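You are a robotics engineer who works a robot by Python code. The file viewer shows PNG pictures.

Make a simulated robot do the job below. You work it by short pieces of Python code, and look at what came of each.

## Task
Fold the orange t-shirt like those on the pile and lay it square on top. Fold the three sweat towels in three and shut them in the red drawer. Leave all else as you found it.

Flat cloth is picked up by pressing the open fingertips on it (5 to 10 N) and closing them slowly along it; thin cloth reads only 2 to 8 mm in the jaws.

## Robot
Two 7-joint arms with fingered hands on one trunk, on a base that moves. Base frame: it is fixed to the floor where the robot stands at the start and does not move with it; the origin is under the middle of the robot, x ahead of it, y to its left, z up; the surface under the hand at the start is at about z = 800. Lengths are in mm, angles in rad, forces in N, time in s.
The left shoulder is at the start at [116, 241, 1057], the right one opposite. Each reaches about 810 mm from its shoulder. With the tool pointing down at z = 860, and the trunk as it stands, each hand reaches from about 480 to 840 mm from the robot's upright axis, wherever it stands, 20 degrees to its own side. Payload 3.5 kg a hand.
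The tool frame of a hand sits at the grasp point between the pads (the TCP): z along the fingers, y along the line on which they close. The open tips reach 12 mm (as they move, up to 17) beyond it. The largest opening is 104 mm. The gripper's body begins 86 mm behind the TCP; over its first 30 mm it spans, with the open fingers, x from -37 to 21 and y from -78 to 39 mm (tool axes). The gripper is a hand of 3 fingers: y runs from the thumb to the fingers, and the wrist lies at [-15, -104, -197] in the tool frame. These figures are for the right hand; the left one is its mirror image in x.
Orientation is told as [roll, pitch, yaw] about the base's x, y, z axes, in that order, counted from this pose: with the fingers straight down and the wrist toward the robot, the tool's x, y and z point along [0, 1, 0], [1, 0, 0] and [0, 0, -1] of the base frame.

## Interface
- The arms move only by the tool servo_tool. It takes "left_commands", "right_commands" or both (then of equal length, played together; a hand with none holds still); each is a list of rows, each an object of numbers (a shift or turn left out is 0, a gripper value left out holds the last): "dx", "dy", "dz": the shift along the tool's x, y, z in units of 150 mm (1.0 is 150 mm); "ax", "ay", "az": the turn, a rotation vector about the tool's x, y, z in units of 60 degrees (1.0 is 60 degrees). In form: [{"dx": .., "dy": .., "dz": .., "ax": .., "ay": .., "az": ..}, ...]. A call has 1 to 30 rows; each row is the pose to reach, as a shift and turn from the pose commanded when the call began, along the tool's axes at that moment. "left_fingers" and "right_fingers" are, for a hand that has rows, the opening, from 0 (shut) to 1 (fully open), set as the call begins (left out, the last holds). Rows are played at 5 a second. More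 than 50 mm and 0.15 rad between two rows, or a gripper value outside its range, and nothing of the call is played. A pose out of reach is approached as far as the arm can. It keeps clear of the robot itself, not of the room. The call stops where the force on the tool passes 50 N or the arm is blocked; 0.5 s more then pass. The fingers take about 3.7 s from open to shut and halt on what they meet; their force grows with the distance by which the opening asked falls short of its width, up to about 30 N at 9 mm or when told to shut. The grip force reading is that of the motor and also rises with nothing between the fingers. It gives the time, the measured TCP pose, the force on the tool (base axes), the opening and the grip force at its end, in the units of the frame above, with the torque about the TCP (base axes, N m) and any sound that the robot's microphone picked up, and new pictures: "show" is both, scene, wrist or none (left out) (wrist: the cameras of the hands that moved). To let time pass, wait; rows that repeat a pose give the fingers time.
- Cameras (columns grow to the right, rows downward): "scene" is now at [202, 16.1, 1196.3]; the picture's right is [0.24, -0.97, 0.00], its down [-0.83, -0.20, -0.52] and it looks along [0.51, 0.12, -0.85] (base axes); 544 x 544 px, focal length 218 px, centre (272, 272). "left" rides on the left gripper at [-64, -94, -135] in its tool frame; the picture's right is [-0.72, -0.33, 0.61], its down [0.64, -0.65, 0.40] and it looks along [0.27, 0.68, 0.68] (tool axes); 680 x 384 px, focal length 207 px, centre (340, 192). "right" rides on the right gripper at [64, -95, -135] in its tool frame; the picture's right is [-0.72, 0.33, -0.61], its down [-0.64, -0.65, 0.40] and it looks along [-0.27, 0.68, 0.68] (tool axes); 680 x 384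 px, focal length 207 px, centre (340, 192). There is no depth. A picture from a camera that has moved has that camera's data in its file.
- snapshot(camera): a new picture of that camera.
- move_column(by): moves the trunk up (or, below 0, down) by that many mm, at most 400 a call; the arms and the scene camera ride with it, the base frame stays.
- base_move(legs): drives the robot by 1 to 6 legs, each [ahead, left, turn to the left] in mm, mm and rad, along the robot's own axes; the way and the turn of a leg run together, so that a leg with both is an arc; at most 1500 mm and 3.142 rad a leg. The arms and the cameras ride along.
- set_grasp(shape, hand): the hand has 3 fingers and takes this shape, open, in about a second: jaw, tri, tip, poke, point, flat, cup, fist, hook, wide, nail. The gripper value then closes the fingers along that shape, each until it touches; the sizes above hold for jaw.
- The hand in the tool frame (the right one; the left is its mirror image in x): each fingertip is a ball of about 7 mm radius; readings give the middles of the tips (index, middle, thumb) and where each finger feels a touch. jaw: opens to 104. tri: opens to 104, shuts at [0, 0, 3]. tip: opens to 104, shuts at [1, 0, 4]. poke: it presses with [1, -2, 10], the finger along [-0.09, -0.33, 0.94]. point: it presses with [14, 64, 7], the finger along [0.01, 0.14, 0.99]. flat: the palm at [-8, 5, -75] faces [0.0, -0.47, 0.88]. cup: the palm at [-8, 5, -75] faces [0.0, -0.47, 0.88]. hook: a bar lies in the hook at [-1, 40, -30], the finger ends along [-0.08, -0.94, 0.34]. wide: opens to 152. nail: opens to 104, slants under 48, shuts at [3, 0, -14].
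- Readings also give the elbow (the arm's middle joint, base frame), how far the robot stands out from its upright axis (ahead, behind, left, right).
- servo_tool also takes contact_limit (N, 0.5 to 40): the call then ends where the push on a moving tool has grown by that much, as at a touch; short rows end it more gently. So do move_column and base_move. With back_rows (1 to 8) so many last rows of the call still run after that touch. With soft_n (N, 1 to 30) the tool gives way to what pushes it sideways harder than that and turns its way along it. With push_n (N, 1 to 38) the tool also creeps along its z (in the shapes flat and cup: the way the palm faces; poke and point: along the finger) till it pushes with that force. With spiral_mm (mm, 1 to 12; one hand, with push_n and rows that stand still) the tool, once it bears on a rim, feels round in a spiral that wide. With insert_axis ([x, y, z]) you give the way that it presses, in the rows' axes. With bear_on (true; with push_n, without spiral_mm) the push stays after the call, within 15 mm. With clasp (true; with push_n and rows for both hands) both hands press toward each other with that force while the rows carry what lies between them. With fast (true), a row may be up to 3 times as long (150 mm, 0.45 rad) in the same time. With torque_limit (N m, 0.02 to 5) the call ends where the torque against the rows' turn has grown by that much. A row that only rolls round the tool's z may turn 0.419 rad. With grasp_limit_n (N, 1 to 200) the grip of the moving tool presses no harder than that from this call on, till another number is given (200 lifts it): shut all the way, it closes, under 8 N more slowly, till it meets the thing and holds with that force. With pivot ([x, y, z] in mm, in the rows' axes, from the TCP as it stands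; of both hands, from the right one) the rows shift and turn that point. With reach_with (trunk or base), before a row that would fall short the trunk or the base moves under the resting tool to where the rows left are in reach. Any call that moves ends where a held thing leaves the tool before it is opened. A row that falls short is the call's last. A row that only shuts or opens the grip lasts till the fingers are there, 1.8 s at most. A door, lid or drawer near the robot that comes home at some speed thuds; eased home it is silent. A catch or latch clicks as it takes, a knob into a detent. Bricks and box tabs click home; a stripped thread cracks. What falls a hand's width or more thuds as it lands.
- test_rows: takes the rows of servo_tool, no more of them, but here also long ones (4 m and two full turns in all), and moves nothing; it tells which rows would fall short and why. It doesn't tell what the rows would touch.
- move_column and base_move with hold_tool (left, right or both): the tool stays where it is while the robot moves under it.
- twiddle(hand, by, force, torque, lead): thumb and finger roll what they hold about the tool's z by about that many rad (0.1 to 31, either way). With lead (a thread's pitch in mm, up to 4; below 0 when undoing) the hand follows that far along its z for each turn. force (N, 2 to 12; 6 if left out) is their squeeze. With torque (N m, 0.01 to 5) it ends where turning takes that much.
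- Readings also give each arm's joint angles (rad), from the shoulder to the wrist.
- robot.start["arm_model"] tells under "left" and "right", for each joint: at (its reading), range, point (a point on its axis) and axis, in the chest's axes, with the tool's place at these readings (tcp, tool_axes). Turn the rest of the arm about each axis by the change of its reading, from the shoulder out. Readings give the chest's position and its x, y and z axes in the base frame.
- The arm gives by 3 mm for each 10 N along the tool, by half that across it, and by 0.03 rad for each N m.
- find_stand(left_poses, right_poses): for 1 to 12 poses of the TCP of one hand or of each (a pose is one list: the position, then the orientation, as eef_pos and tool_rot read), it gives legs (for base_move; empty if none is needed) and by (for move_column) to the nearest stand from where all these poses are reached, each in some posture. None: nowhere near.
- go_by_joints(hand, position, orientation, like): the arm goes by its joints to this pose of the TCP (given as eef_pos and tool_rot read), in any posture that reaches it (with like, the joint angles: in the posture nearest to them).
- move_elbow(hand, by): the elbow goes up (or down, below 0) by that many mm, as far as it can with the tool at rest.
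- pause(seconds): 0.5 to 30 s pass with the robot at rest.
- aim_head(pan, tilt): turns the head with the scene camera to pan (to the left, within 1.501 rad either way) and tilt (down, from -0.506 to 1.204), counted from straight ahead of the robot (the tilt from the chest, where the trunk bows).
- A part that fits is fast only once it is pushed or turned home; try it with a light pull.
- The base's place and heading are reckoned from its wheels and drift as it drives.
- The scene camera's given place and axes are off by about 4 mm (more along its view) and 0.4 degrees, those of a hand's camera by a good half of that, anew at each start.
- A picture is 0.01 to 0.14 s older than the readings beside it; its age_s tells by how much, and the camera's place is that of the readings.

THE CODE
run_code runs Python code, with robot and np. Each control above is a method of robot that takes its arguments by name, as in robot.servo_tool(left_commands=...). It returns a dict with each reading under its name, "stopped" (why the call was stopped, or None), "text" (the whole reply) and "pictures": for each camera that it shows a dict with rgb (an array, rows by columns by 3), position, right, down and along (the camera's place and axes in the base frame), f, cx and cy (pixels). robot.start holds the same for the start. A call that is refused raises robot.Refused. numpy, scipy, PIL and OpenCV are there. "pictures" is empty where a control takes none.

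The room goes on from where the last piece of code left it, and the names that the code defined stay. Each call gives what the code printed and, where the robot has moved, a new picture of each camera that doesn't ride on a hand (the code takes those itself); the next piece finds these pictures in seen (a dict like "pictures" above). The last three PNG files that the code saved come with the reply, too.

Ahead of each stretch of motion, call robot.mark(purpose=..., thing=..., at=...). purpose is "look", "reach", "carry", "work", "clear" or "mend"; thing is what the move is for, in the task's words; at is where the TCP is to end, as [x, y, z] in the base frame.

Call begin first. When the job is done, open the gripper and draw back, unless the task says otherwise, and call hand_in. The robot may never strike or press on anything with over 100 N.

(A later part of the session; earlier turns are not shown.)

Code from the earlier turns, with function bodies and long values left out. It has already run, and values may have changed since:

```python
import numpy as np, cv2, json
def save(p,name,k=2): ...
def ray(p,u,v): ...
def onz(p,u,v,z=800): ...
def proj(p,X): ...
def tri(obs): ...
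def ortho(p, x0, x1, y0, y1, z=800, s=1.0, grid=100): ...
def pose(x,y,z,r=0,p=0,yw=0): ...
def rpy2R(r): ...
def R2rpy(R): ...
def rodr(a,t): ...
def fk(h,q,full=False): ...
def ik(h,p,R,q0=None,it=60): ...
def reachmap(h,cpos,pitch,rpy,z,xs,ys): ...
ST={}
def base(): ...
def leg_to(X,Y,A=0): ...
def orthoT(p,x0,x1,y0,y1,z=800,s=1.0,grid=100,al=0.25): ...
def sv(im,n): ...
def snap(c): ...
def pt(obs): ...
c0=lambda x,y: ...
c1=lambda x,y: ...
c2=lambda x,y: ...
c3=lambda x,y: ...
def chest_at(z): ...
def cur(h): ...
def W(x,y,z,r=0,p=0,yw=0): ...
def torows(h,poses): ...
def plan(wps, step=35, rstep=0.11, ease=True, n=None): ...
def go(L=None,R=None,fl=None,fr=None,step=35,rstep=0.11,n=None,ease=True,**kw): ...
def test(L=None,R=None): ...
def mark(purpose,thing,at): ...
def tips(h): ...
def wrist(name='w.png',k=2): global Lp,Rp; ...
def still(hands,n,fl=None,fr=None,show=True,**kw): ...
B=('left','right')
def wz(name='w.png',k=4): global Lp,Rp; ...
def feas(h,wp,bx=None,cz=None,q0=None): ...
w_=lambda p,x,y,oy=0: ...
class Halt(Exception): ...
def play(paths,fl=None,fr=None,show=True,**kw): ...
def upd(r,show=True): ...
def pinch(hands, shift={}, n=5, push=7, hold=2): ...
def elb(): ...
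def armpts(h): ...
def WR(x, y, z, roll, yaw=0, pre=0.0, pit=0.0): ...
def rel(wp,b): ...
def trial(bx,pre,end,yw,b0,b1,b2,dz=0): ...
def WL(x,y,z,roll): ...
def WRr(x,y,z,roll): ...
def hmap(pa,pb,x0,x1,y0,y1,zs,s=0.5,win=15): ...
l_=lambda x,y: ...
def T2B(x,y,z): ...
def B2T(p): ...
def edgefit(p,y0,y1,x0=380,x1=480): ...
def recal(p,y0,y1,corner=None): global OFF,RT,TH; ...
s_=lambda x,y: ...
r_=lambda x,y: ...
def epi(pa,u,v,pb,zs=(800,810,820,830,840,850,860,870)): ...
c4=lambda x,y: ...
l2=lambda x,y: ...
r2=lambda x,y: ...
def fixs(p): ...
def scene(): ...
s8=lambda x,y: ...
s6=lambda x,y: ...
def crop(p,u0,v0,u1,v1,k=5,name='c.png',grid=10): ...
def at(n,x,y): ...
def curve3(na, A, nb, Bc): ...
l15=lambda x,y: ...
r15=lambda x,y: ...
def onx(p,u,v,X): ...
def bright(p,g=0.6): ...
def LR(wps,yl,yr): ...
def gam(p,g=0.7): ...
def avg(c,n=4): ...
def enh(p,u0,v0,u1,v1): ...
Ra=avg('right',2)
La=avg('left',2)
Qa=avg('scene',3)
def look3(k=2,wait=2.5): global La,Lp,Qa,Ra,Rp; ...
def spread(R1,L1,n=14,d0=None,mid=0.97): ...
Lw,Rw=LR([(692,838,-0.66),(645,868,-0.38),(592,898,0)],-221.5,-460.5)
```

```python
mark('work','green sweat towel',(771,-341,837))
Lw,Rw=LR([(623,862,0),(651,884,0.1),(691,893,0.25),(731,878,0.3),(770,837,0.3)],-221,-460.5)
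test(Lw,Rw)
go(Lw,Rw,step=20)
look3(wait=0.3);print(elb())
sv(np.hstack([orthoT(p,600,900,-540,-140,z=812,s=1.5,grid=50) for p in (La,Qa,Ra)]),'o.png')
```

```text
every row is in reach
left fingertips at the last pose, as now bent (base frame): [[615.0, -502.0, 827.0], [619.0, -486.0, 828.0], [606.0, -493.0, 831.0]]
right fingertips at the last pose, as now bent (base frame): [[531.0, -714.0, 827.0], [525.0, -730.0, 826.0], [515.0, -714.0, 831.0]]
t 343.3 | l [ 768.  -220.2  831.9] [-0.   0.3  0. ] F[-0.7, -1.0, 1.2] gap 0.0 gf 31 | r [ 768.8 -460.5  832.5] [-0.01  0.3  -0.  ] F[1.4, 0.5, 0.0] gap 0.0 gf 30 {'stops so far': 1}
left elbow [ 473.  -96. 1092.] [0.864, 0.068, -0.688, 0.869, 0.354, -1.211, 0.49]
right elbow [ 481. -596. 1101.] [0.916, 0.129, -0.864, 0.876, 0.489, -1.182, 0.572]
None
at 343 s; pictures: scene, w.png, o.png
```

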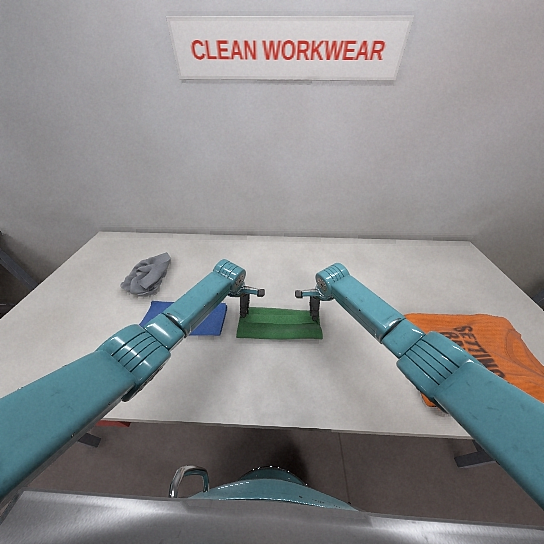

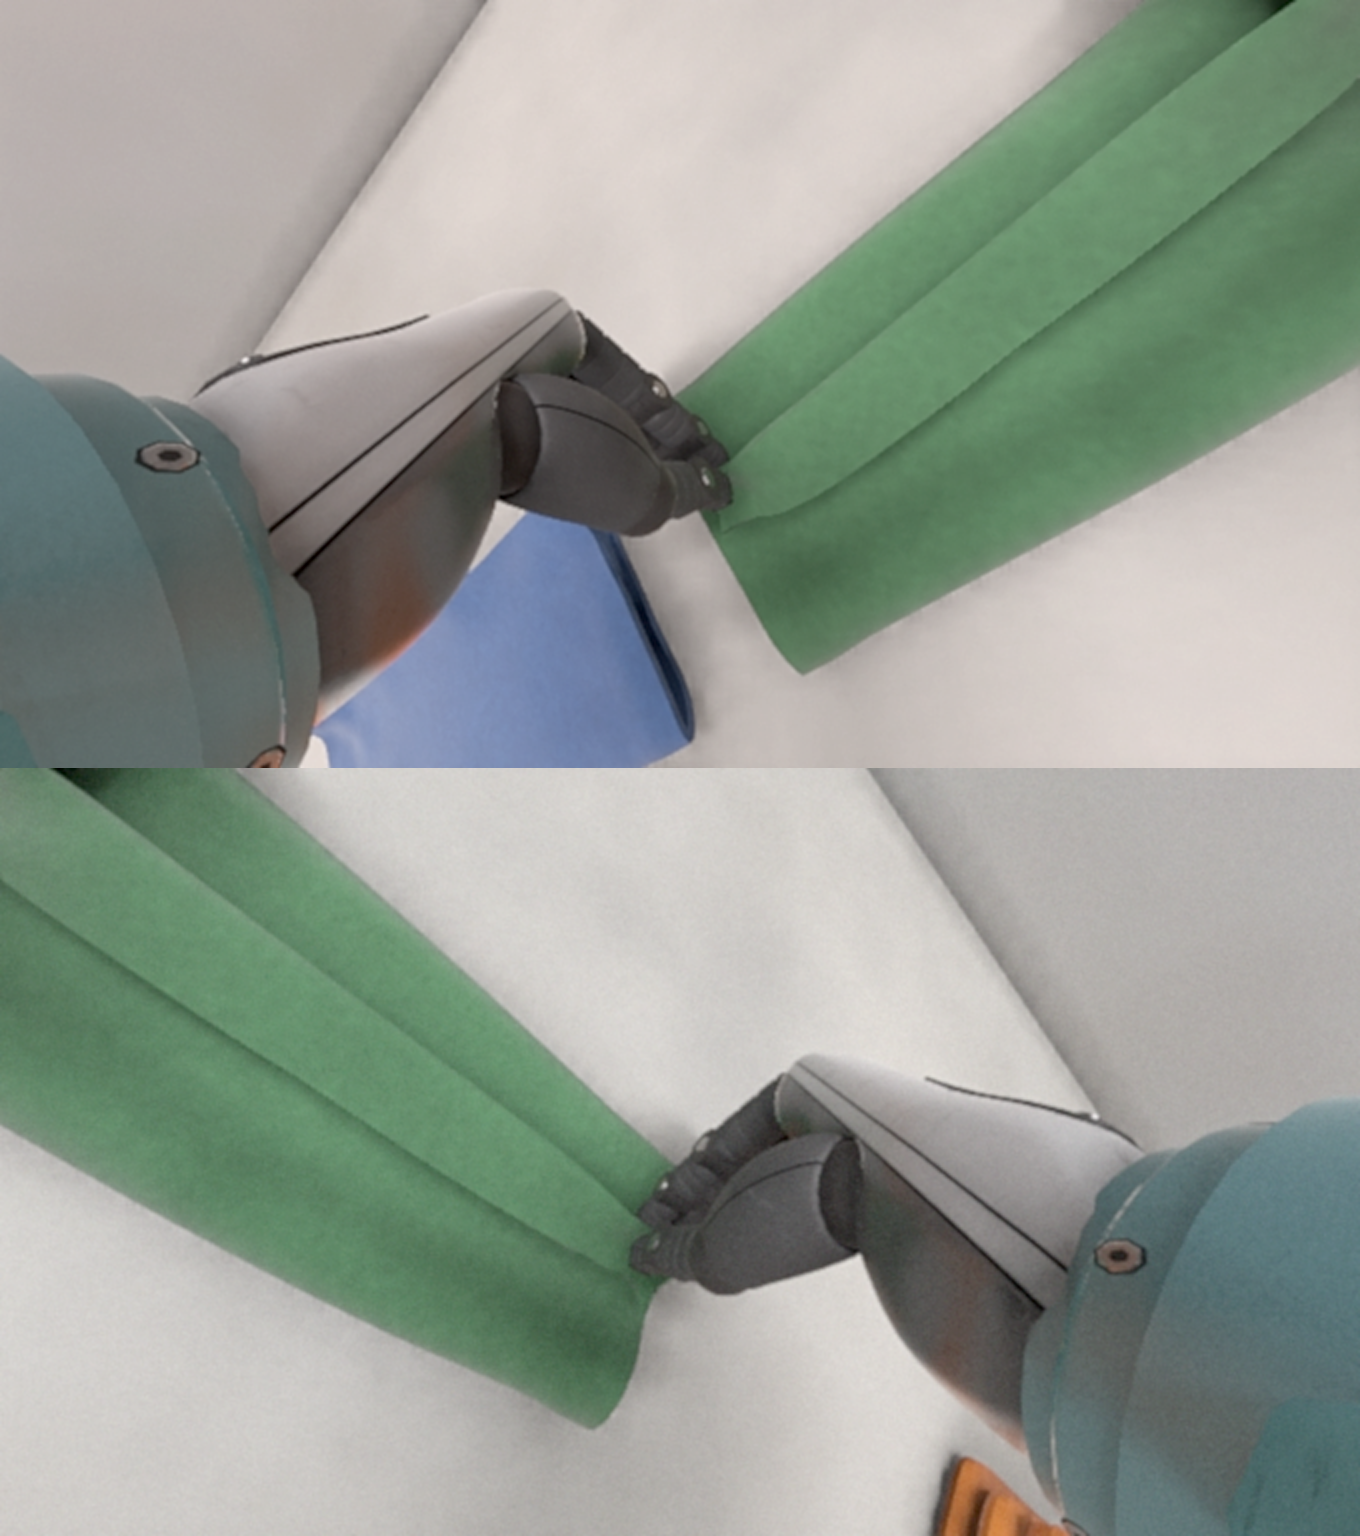

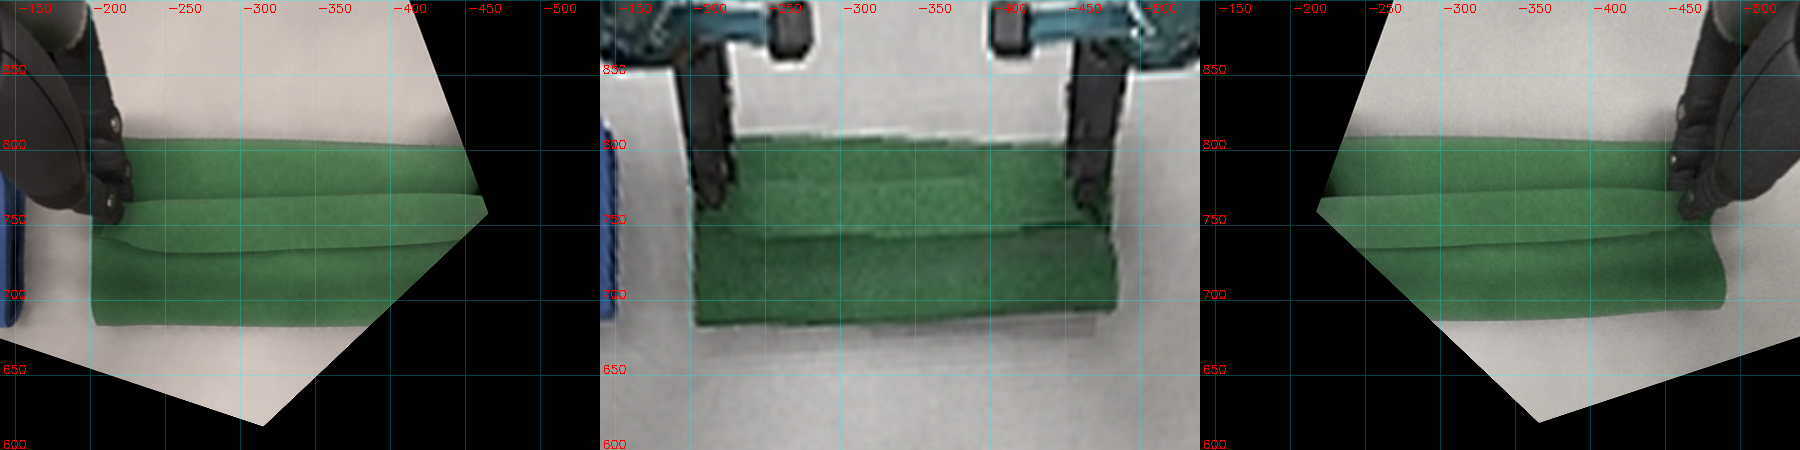

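```python
mark('clear','green sweat towel',(800,-341,900))
Lw,Rw=LR([(772,837,0.12),(778,837,0.0)],-221,-460.5)
go(Lw,Rw,fl=0.45,fr=0.45,n=7,ease=False)
Lw,Rw=LR([(803,838,0.0),(808,860,-0.05),(795,905,-0.1)],-221,-460.5)
go(Lw,Rw,step=16)
look3(wait=0.5);print(elb())
sv(np.hstack([orthoT(p,600,900,-540,-140,z=812,s=1.5,grid=50) for p in (La,Qa,Ra)]),'o.png')
```

```text
t 345.1 | l [ 777.9 -220.8  837.2] [0. 0. 0.] F[0.1, -0.5, 0.4] gap 46.7 gf 0 | r [ 777.6 -460.8  836.9] [-0.  0.  0.] F[0.3, 0.2, -0.2] gap 46.7 gf 0 {'stops so far': 1}
t 347.1 | l [ 795.3 -221.4  904.6] [ 0.  -0.1 -0. ] F[1.0, -0.3, -0.5] gap 46.7 gf 0 | r [ 795.1 -461.5  904.8] [ 0.  -0.1  0. ] F[0.0, 0.5, -0.2] gap 46.7 gf 0 {'stops so far': 1}
left elbow [ 440.  -52. 1063.] [0.721, 0.216, -0.721, 1.375, 0.108, -1.162, 0.695]
right elbow [ 454. -653. 1083.] [0.812, 0.321, -0.902, 1.388, 0.218, -1.136, 0.838]
None
at 347 s; pictures: scene, w.png, o.png
```

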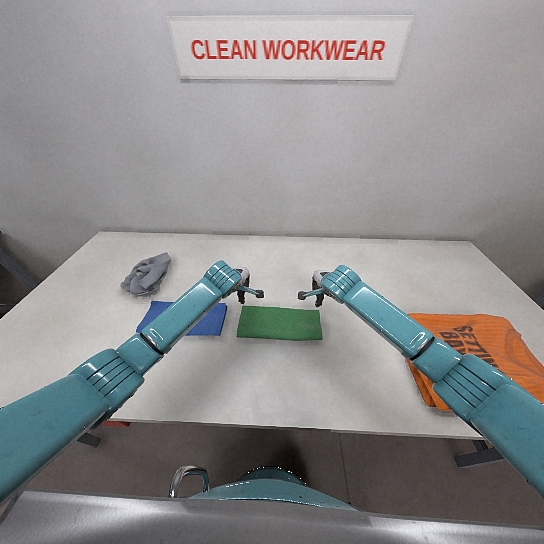

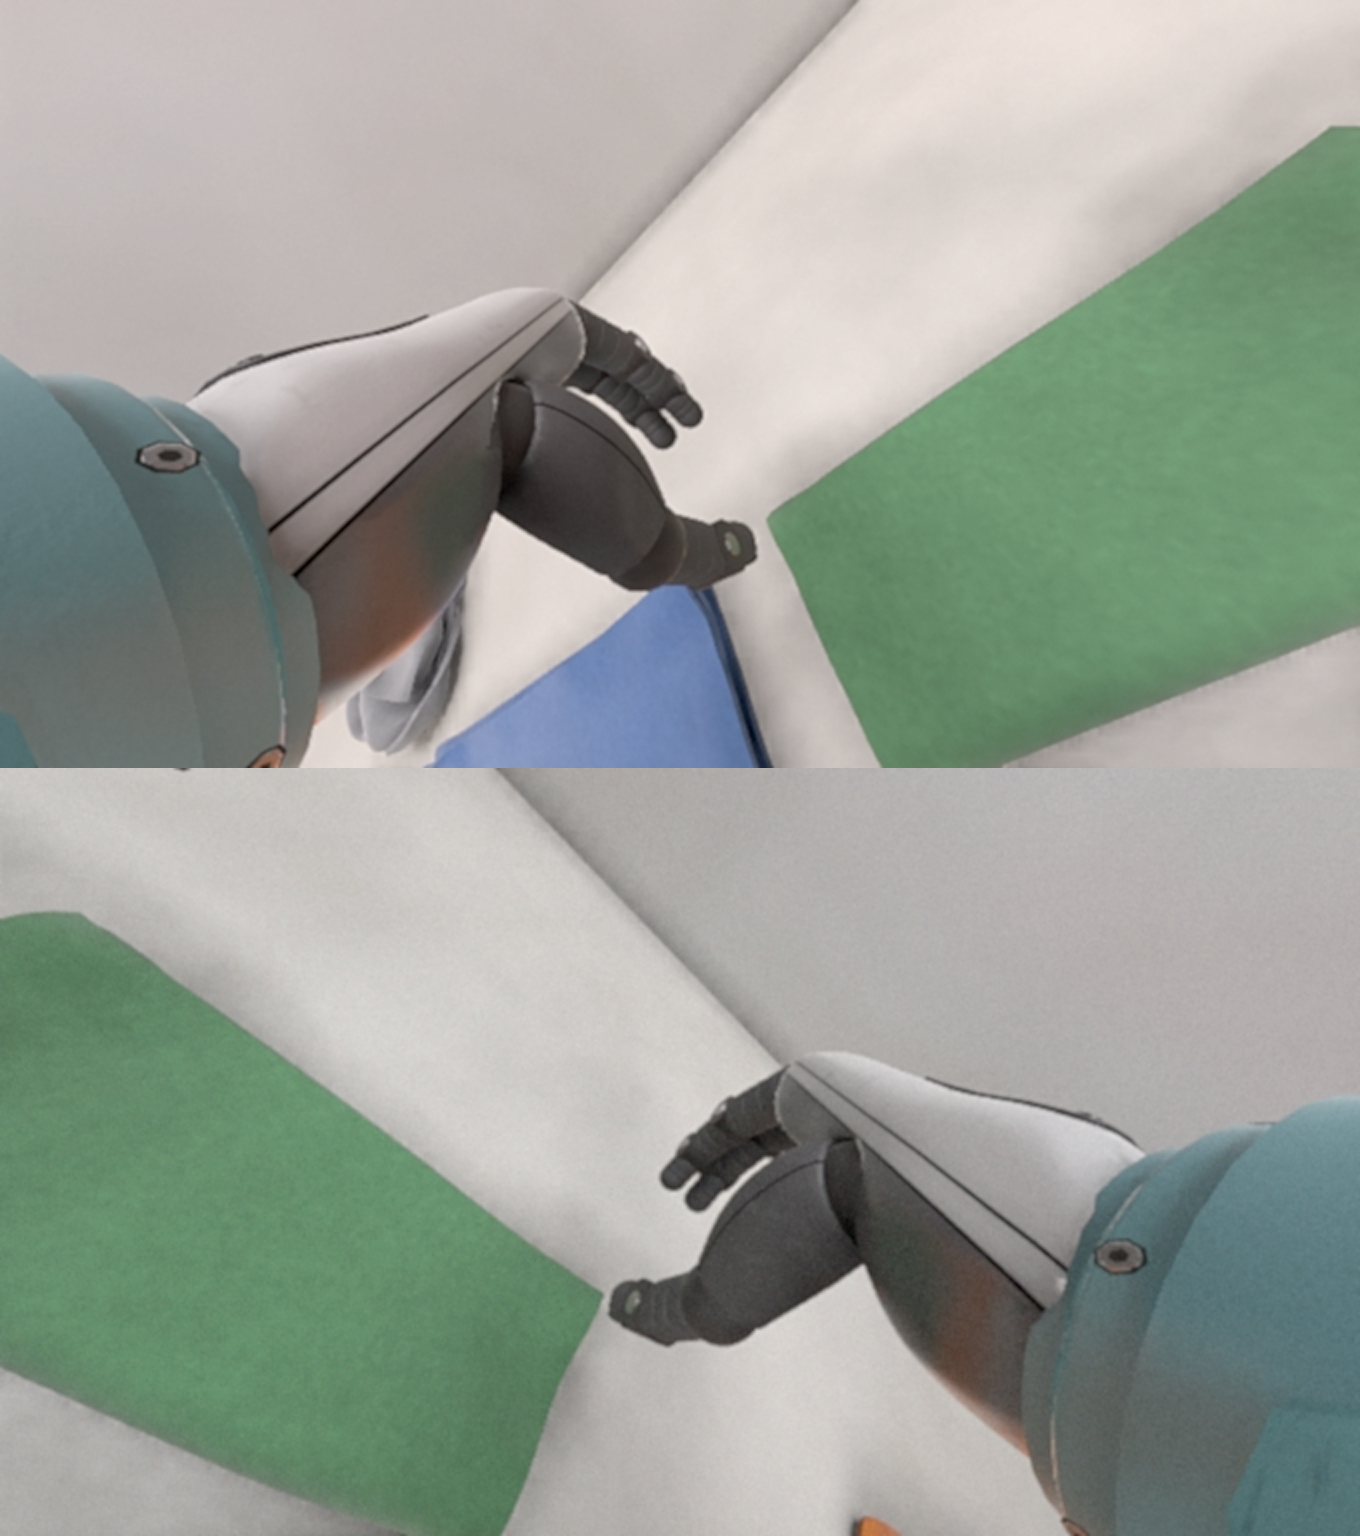

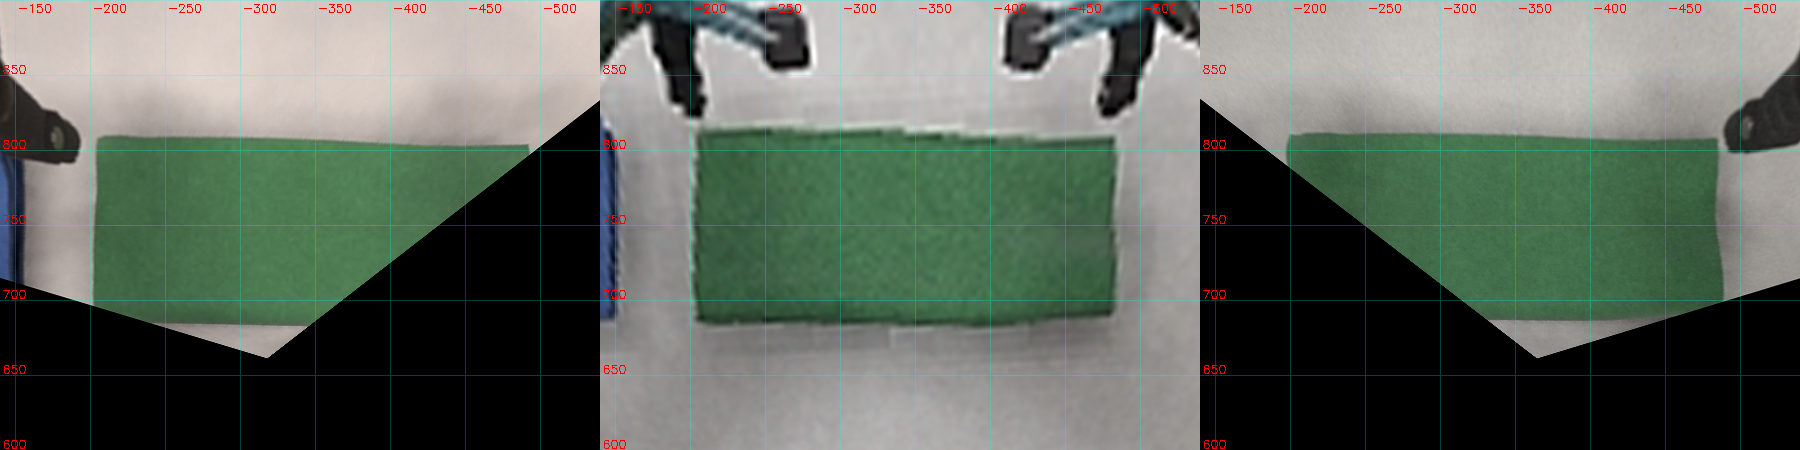

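```python
bx,by,ba=base()
Lw=[W(bx+590,by+190,985,0,-0.25,-0.15)];Rw=[W(bx+590,by-190,985,0,-0.25,0.15)]
mark('reach','grey sweat towel',(790,40,985))
go(Lw,Rw,fl=0.38,fr=0.38)
upd(robot.base_move(legs=[leg_to(195,230,0)]))
print(base())
look3(wait=0.2)
print(edgefit(Qa,-100,600))
sv(orthoT(Qa,380,1250,-250,750,z=805,s=1.2,grid=50),'o.png')
```

```text
t 348.9 | l [ 784.2 -148.5  985.1] [ 0.   -0.26 -0.15] F[0.7, 0.0, -0.4] gap 39.3 gf 0 | r [ 784.2 -527.   984.6] [ 0.   -0.25  0.15] F[-0.3, 1.1, -0.1] gap 40.2 gf 0 {'stops so far': 1}
t 352.4 | l [784.8 420.3 985.2] [ 0.   -0.26 -0.15] F[0.8, -0.1, 0.0] gap 39.3 gf 0 | r [785.4  41.  984.8] [ 0.   -0.25  0.15] F[-0.6, 1.1, 0.4] gap 40.2 gf 0 {'stops so far': 1}
[197.76210188 228.80221275   0.00275264]
(array([ -0.01353155, 450.1972736 ]), np.int64(593))
at 352 s; pictures: scene, w.png, o.png
```

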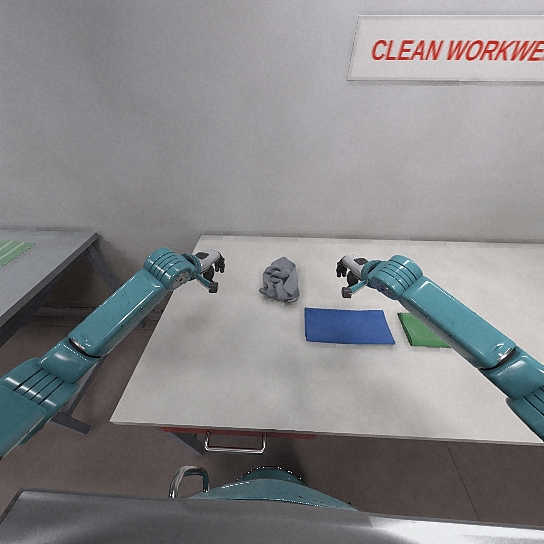

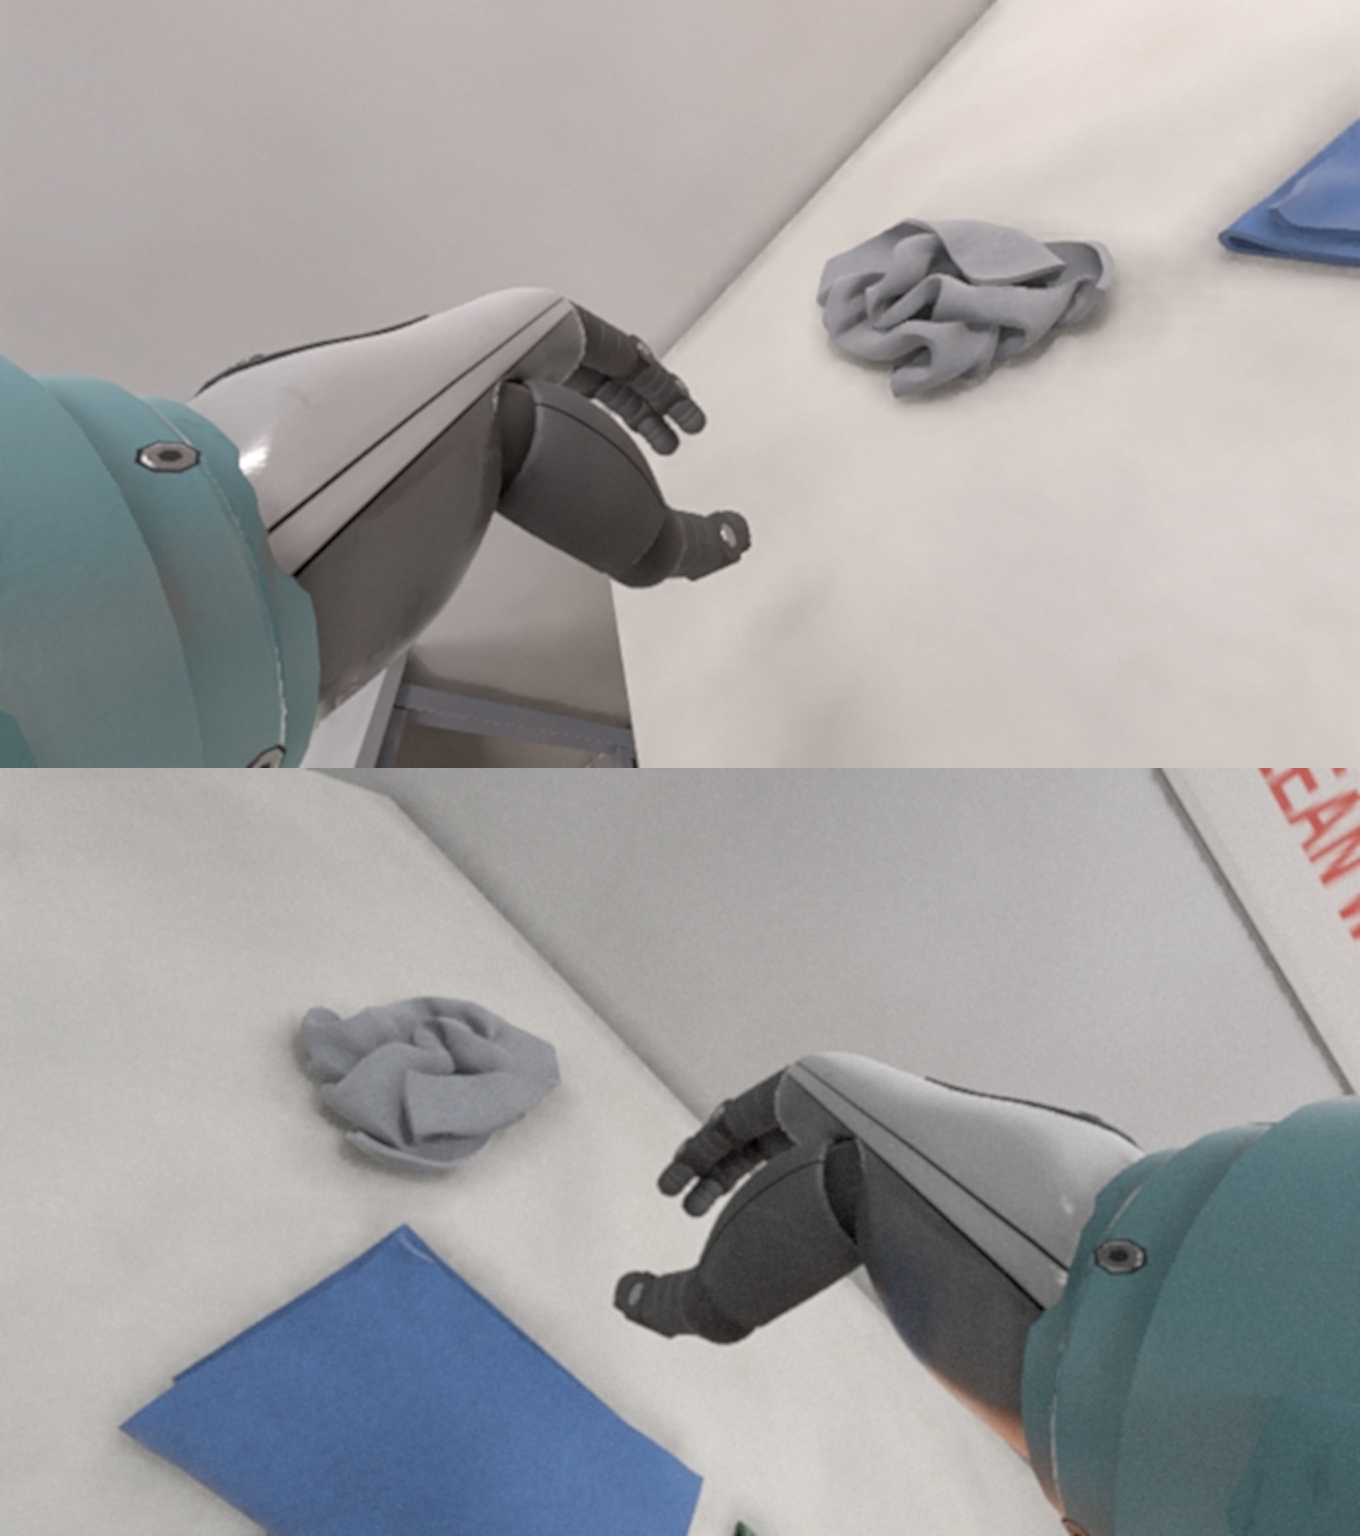

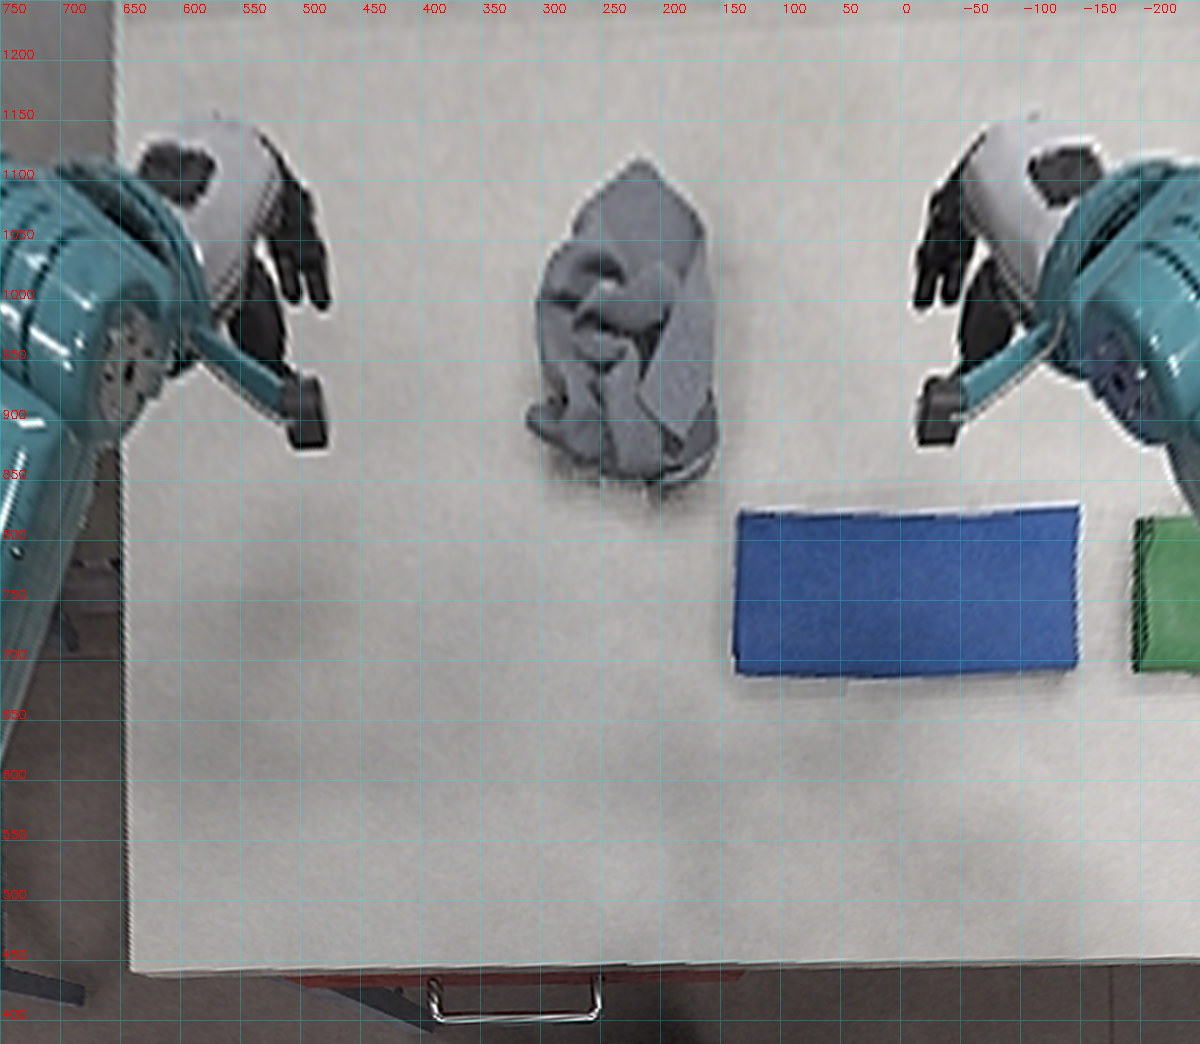

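```python
La=avg('left',4);Ra=avg('right',6);Qa=avg('scene',4)
def st(p,u0,v0,u1,v1):
    q=dict(p);im=p['rgb'].astype(float);g=im[v0:v1,u0:u1].mean(2);lo,hi=np.percentile(g,0.3),np.percentile(g,75)
    q['rgb']=np.clip((im-lo)/(hi*1.02-lo)*255,0,255).astype(np.uint8);return q
crop(st(La,400,100,570,210),400,100,570,210,k=8,name='c0.png')
crop(st(Ra,140,105,290,215),140,105,290,215,k=9,name='c1.png')
crop(st(Qa,252,250,310,312),252,250,310,312,k=15,name='c2.png')
```

```text
at 352 s; pictures: c0.png, c1.png, c2.png
```

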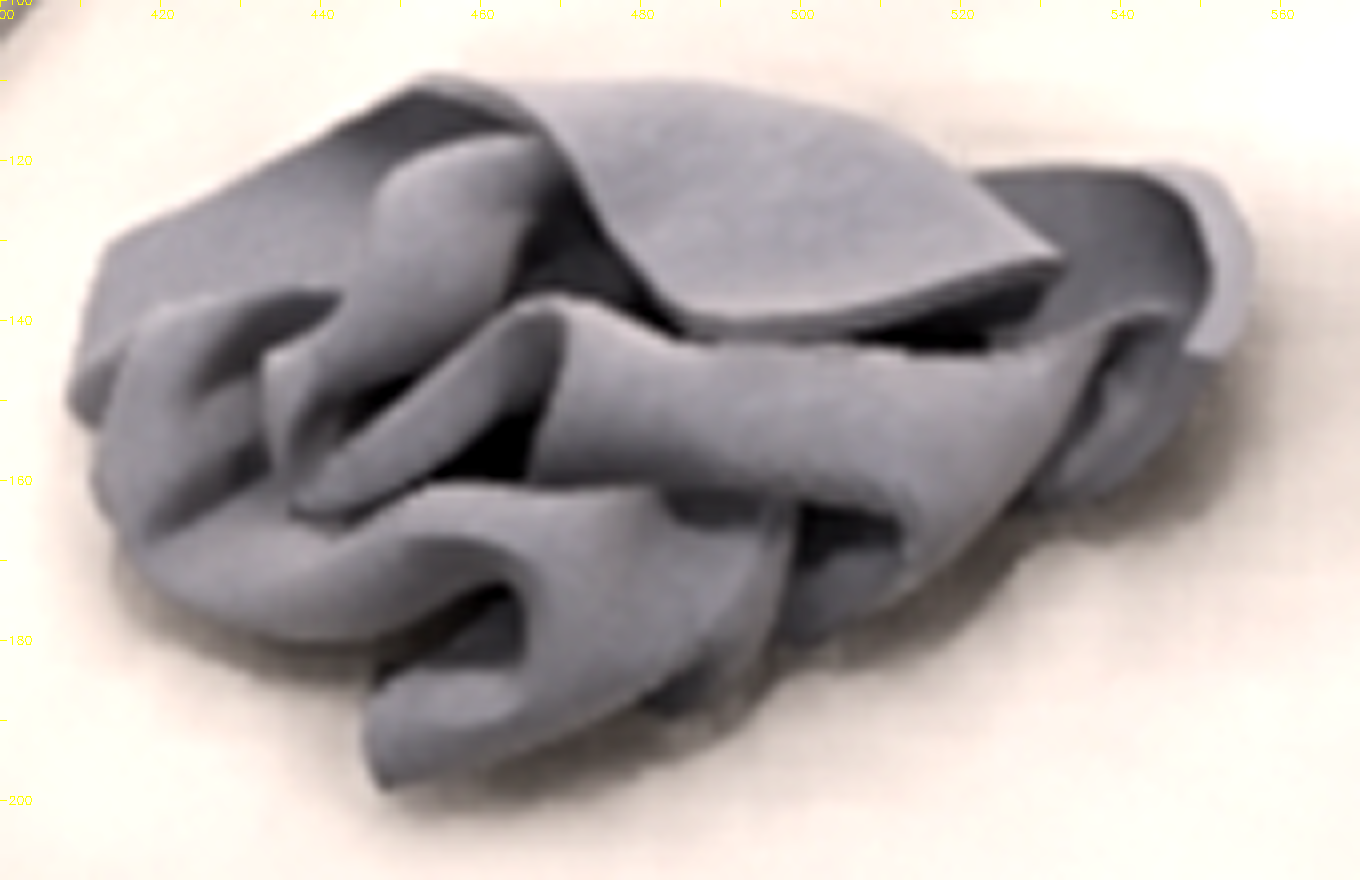

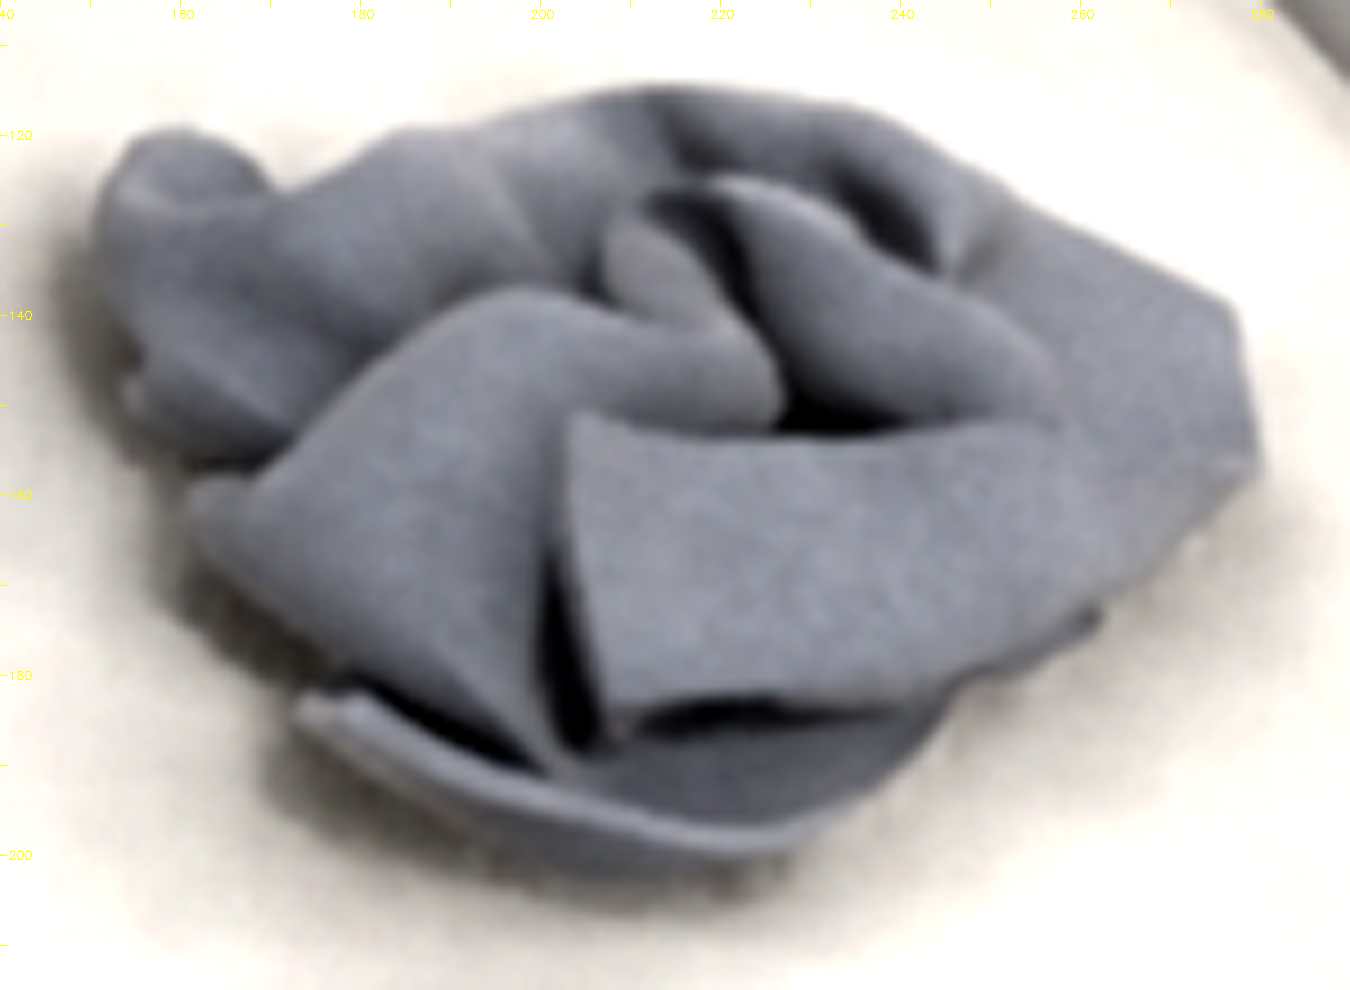

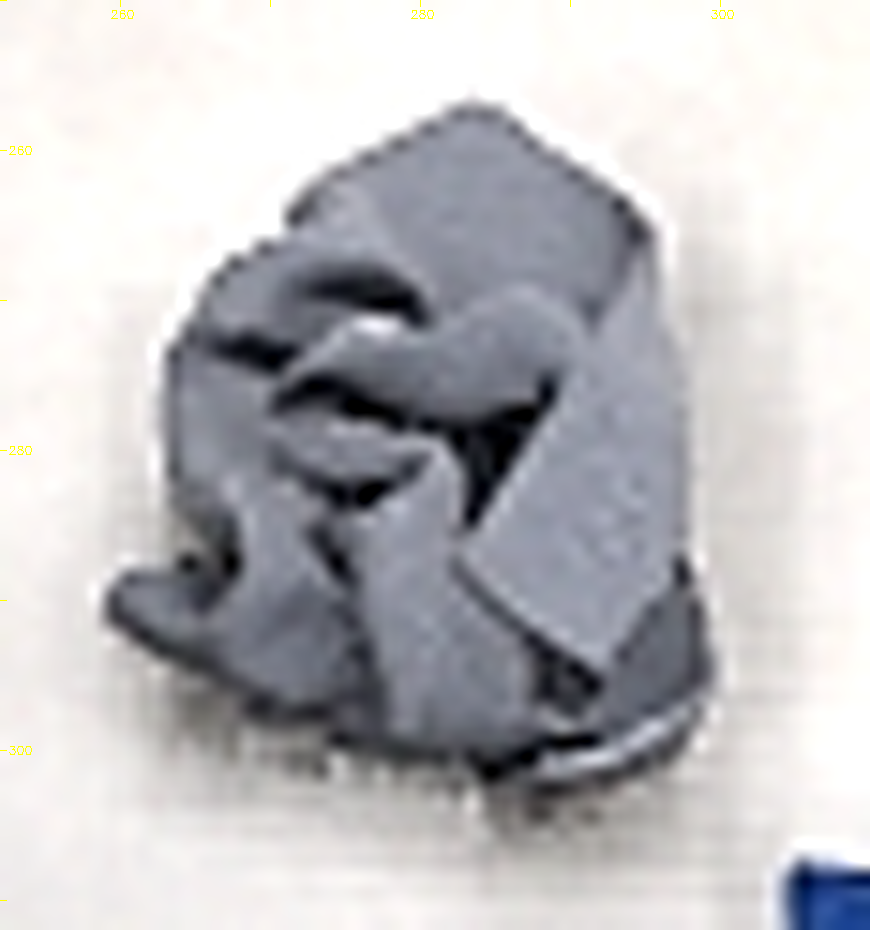

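```python
K=pt([at('c0',685,328),at('c1',575,412)]);print('K',K,pt([at('c0',685,328),at('c1',575,412),at('c2',455,560)]))
H=pt([at('c0',1062,260),at('c1',620,738)]);print('H',H)
F=pt([at('c0',430,78),at('c1',1255,465)]);print('fold',F,pt([at('c0',430,78),at('c1',1255,465),at('c2',645,235)]))
G=pt([at('c0',105,245),at('c1',1232,305)]);print('G',G,pt([at('c0',105,245),at('c1',1232,305),at('c2',475,100)]))
print('J',pt([at('c0',1205,355),at('c1',300,708)]))
print('I',pt([at('c0',385,790),at('c2',105,600)]))
c=curve3('c0',[(685,328),(640,275),(600,210),(565,150),(520,105),(470,85)],'c1',[(575,412),(660,435),(800,440),(900,432),(1000,422),(1100,435),(1200,455),(1255,465)]);print(c)
print(curve3('c0',[(760,328),(850,312),(950,285),(1020,268)],'c1',[(575,412),(565,470),(578,560),(600,680),(620,738)]))
print('ridge',pt([at('c0',555,298),at('c1',760,340)]),pt([at('c0',880,345),at('c1',520,560)]))
```

```text
K (array([883.5, 221.2, 846. ]), [array([0.8, 0.6]), array([ 0.8, -0.6])]) (array([883.3, 220.7, 845.8]), [array([1.2, 0.4]), array([ 0.9, -0.3]), array([-0.2, -0.1])])
H (array([859.4, 177.5, 824. ]), [array([-0.1, -0.1]), array([-0.1,  0.1])])
fold (array([1015.9,  163.4,  835.9]), [array([-1.3, -1.2]), array([-1.2,  1.1])]) (array([1016.8,  165.3,  836.7]), [array([-2.4, -0.8]), array([-1.5,  0.1]), array([0.8, 0.6])])
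G (array([1110.8,  215.7,  806.5]), [array([0., 0.]), array([ 0., -0.])]) (array([1112.7,  216.1,  806.4]), [array([-0.5,  0. ]), array([ 0.3, -0.3]), array([0.2, 0.4])])
J (array([821. , 197.6, 834.6]), [array([0.7, 0.3]), array([ 0.5, -0.4])])
I (array([888.5, 311. , 813. ]), [array([-1.8, -2.1]), array([-0.2,  1.1])])
[([888.0, 219.0, 843.0], 0.0), ([907.0, 210.0, 842.0], 0.2), ([923.0, 200.0, 846.0], 0.0), ([936.0, 192.0, 852.0], 0.0), ([955.0, 184.0, 853.0], 0.0), ([981.0, 176.0, 848.0], 0.0)]
[([876.0, 215.0, 843.0], 0.0), ([871.0, 204.0, 837.0], 0.1), ([864.0, 192.0, 832.0], 0.0), ([860.0, 183.0, 828.0], 0.0)]
ridge (array([916.5, 220.9, 848.2]), [array([-1.7, -1.4]), array([-1.7,  1.3])]) (array([864.1, 206.8, 833.1]), [array([0.1, 0. ]), array([ 0., -0.])])
at 352 s; pictures: none, as the robot has not moved
```

```python
Rw=[W(795,130,935,0,-0.3,0.15),W(805,182,880,0,-0.3,0.1)]
test(None,Rw)
mark('reach','grey sweat towel',(825,188,828))
go(None,Rw,fr=0.3,step=25)
R0=Ra;Ra=avg('right',6);La=avg('left',4)
sv(np.vstack([cv2.resize(q['rgb'],None,fx=2,fy=2,interpolation=cv2.INTER_CUBIC) for q in (La,Ra)]),'w.png')
u,v=np.array(proj(Ra,T2B(860,210,830))).ravel()[:2].astype(int);print(u,v)
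crop(st(Ra,u-80,v-70,u+70,v+60),u-80,v-70,u+70,v+60,k=8,name='c3.png')
print(elb())
```

```text
every row is in reach
right fingertips at the last pose, as now bent (base frame): [[829.0, -139.0, 884.0], [824.0, -155.0, 884.0], [776.0, -130.0, 869.0]]
t 354.8 | l [784.9 420.  985.5] [ 0.   -0.26 -0.15] F[0.4, -0.2, -0.5] gap 39.3 gf 0 | r [804.6 181.5 880.1] [-0.   -0.29  0.1 ] F[-0.8, 1.2, 0.3] gap 32.0 gf 0 {'stops so far': 1}
297 207
left elbow [ 413.  607. 1078.] [0.667, 0.529, -0.625, 1.74, 0.339, -1.112, 0.543]
right elbow [ 442.  -36. 1059.] [0.73, 0.155, -0.937, 1.258, -0.113, -0.909, 0.941]
None
at 355 s; pictures: scene, w.png, c3.png
```

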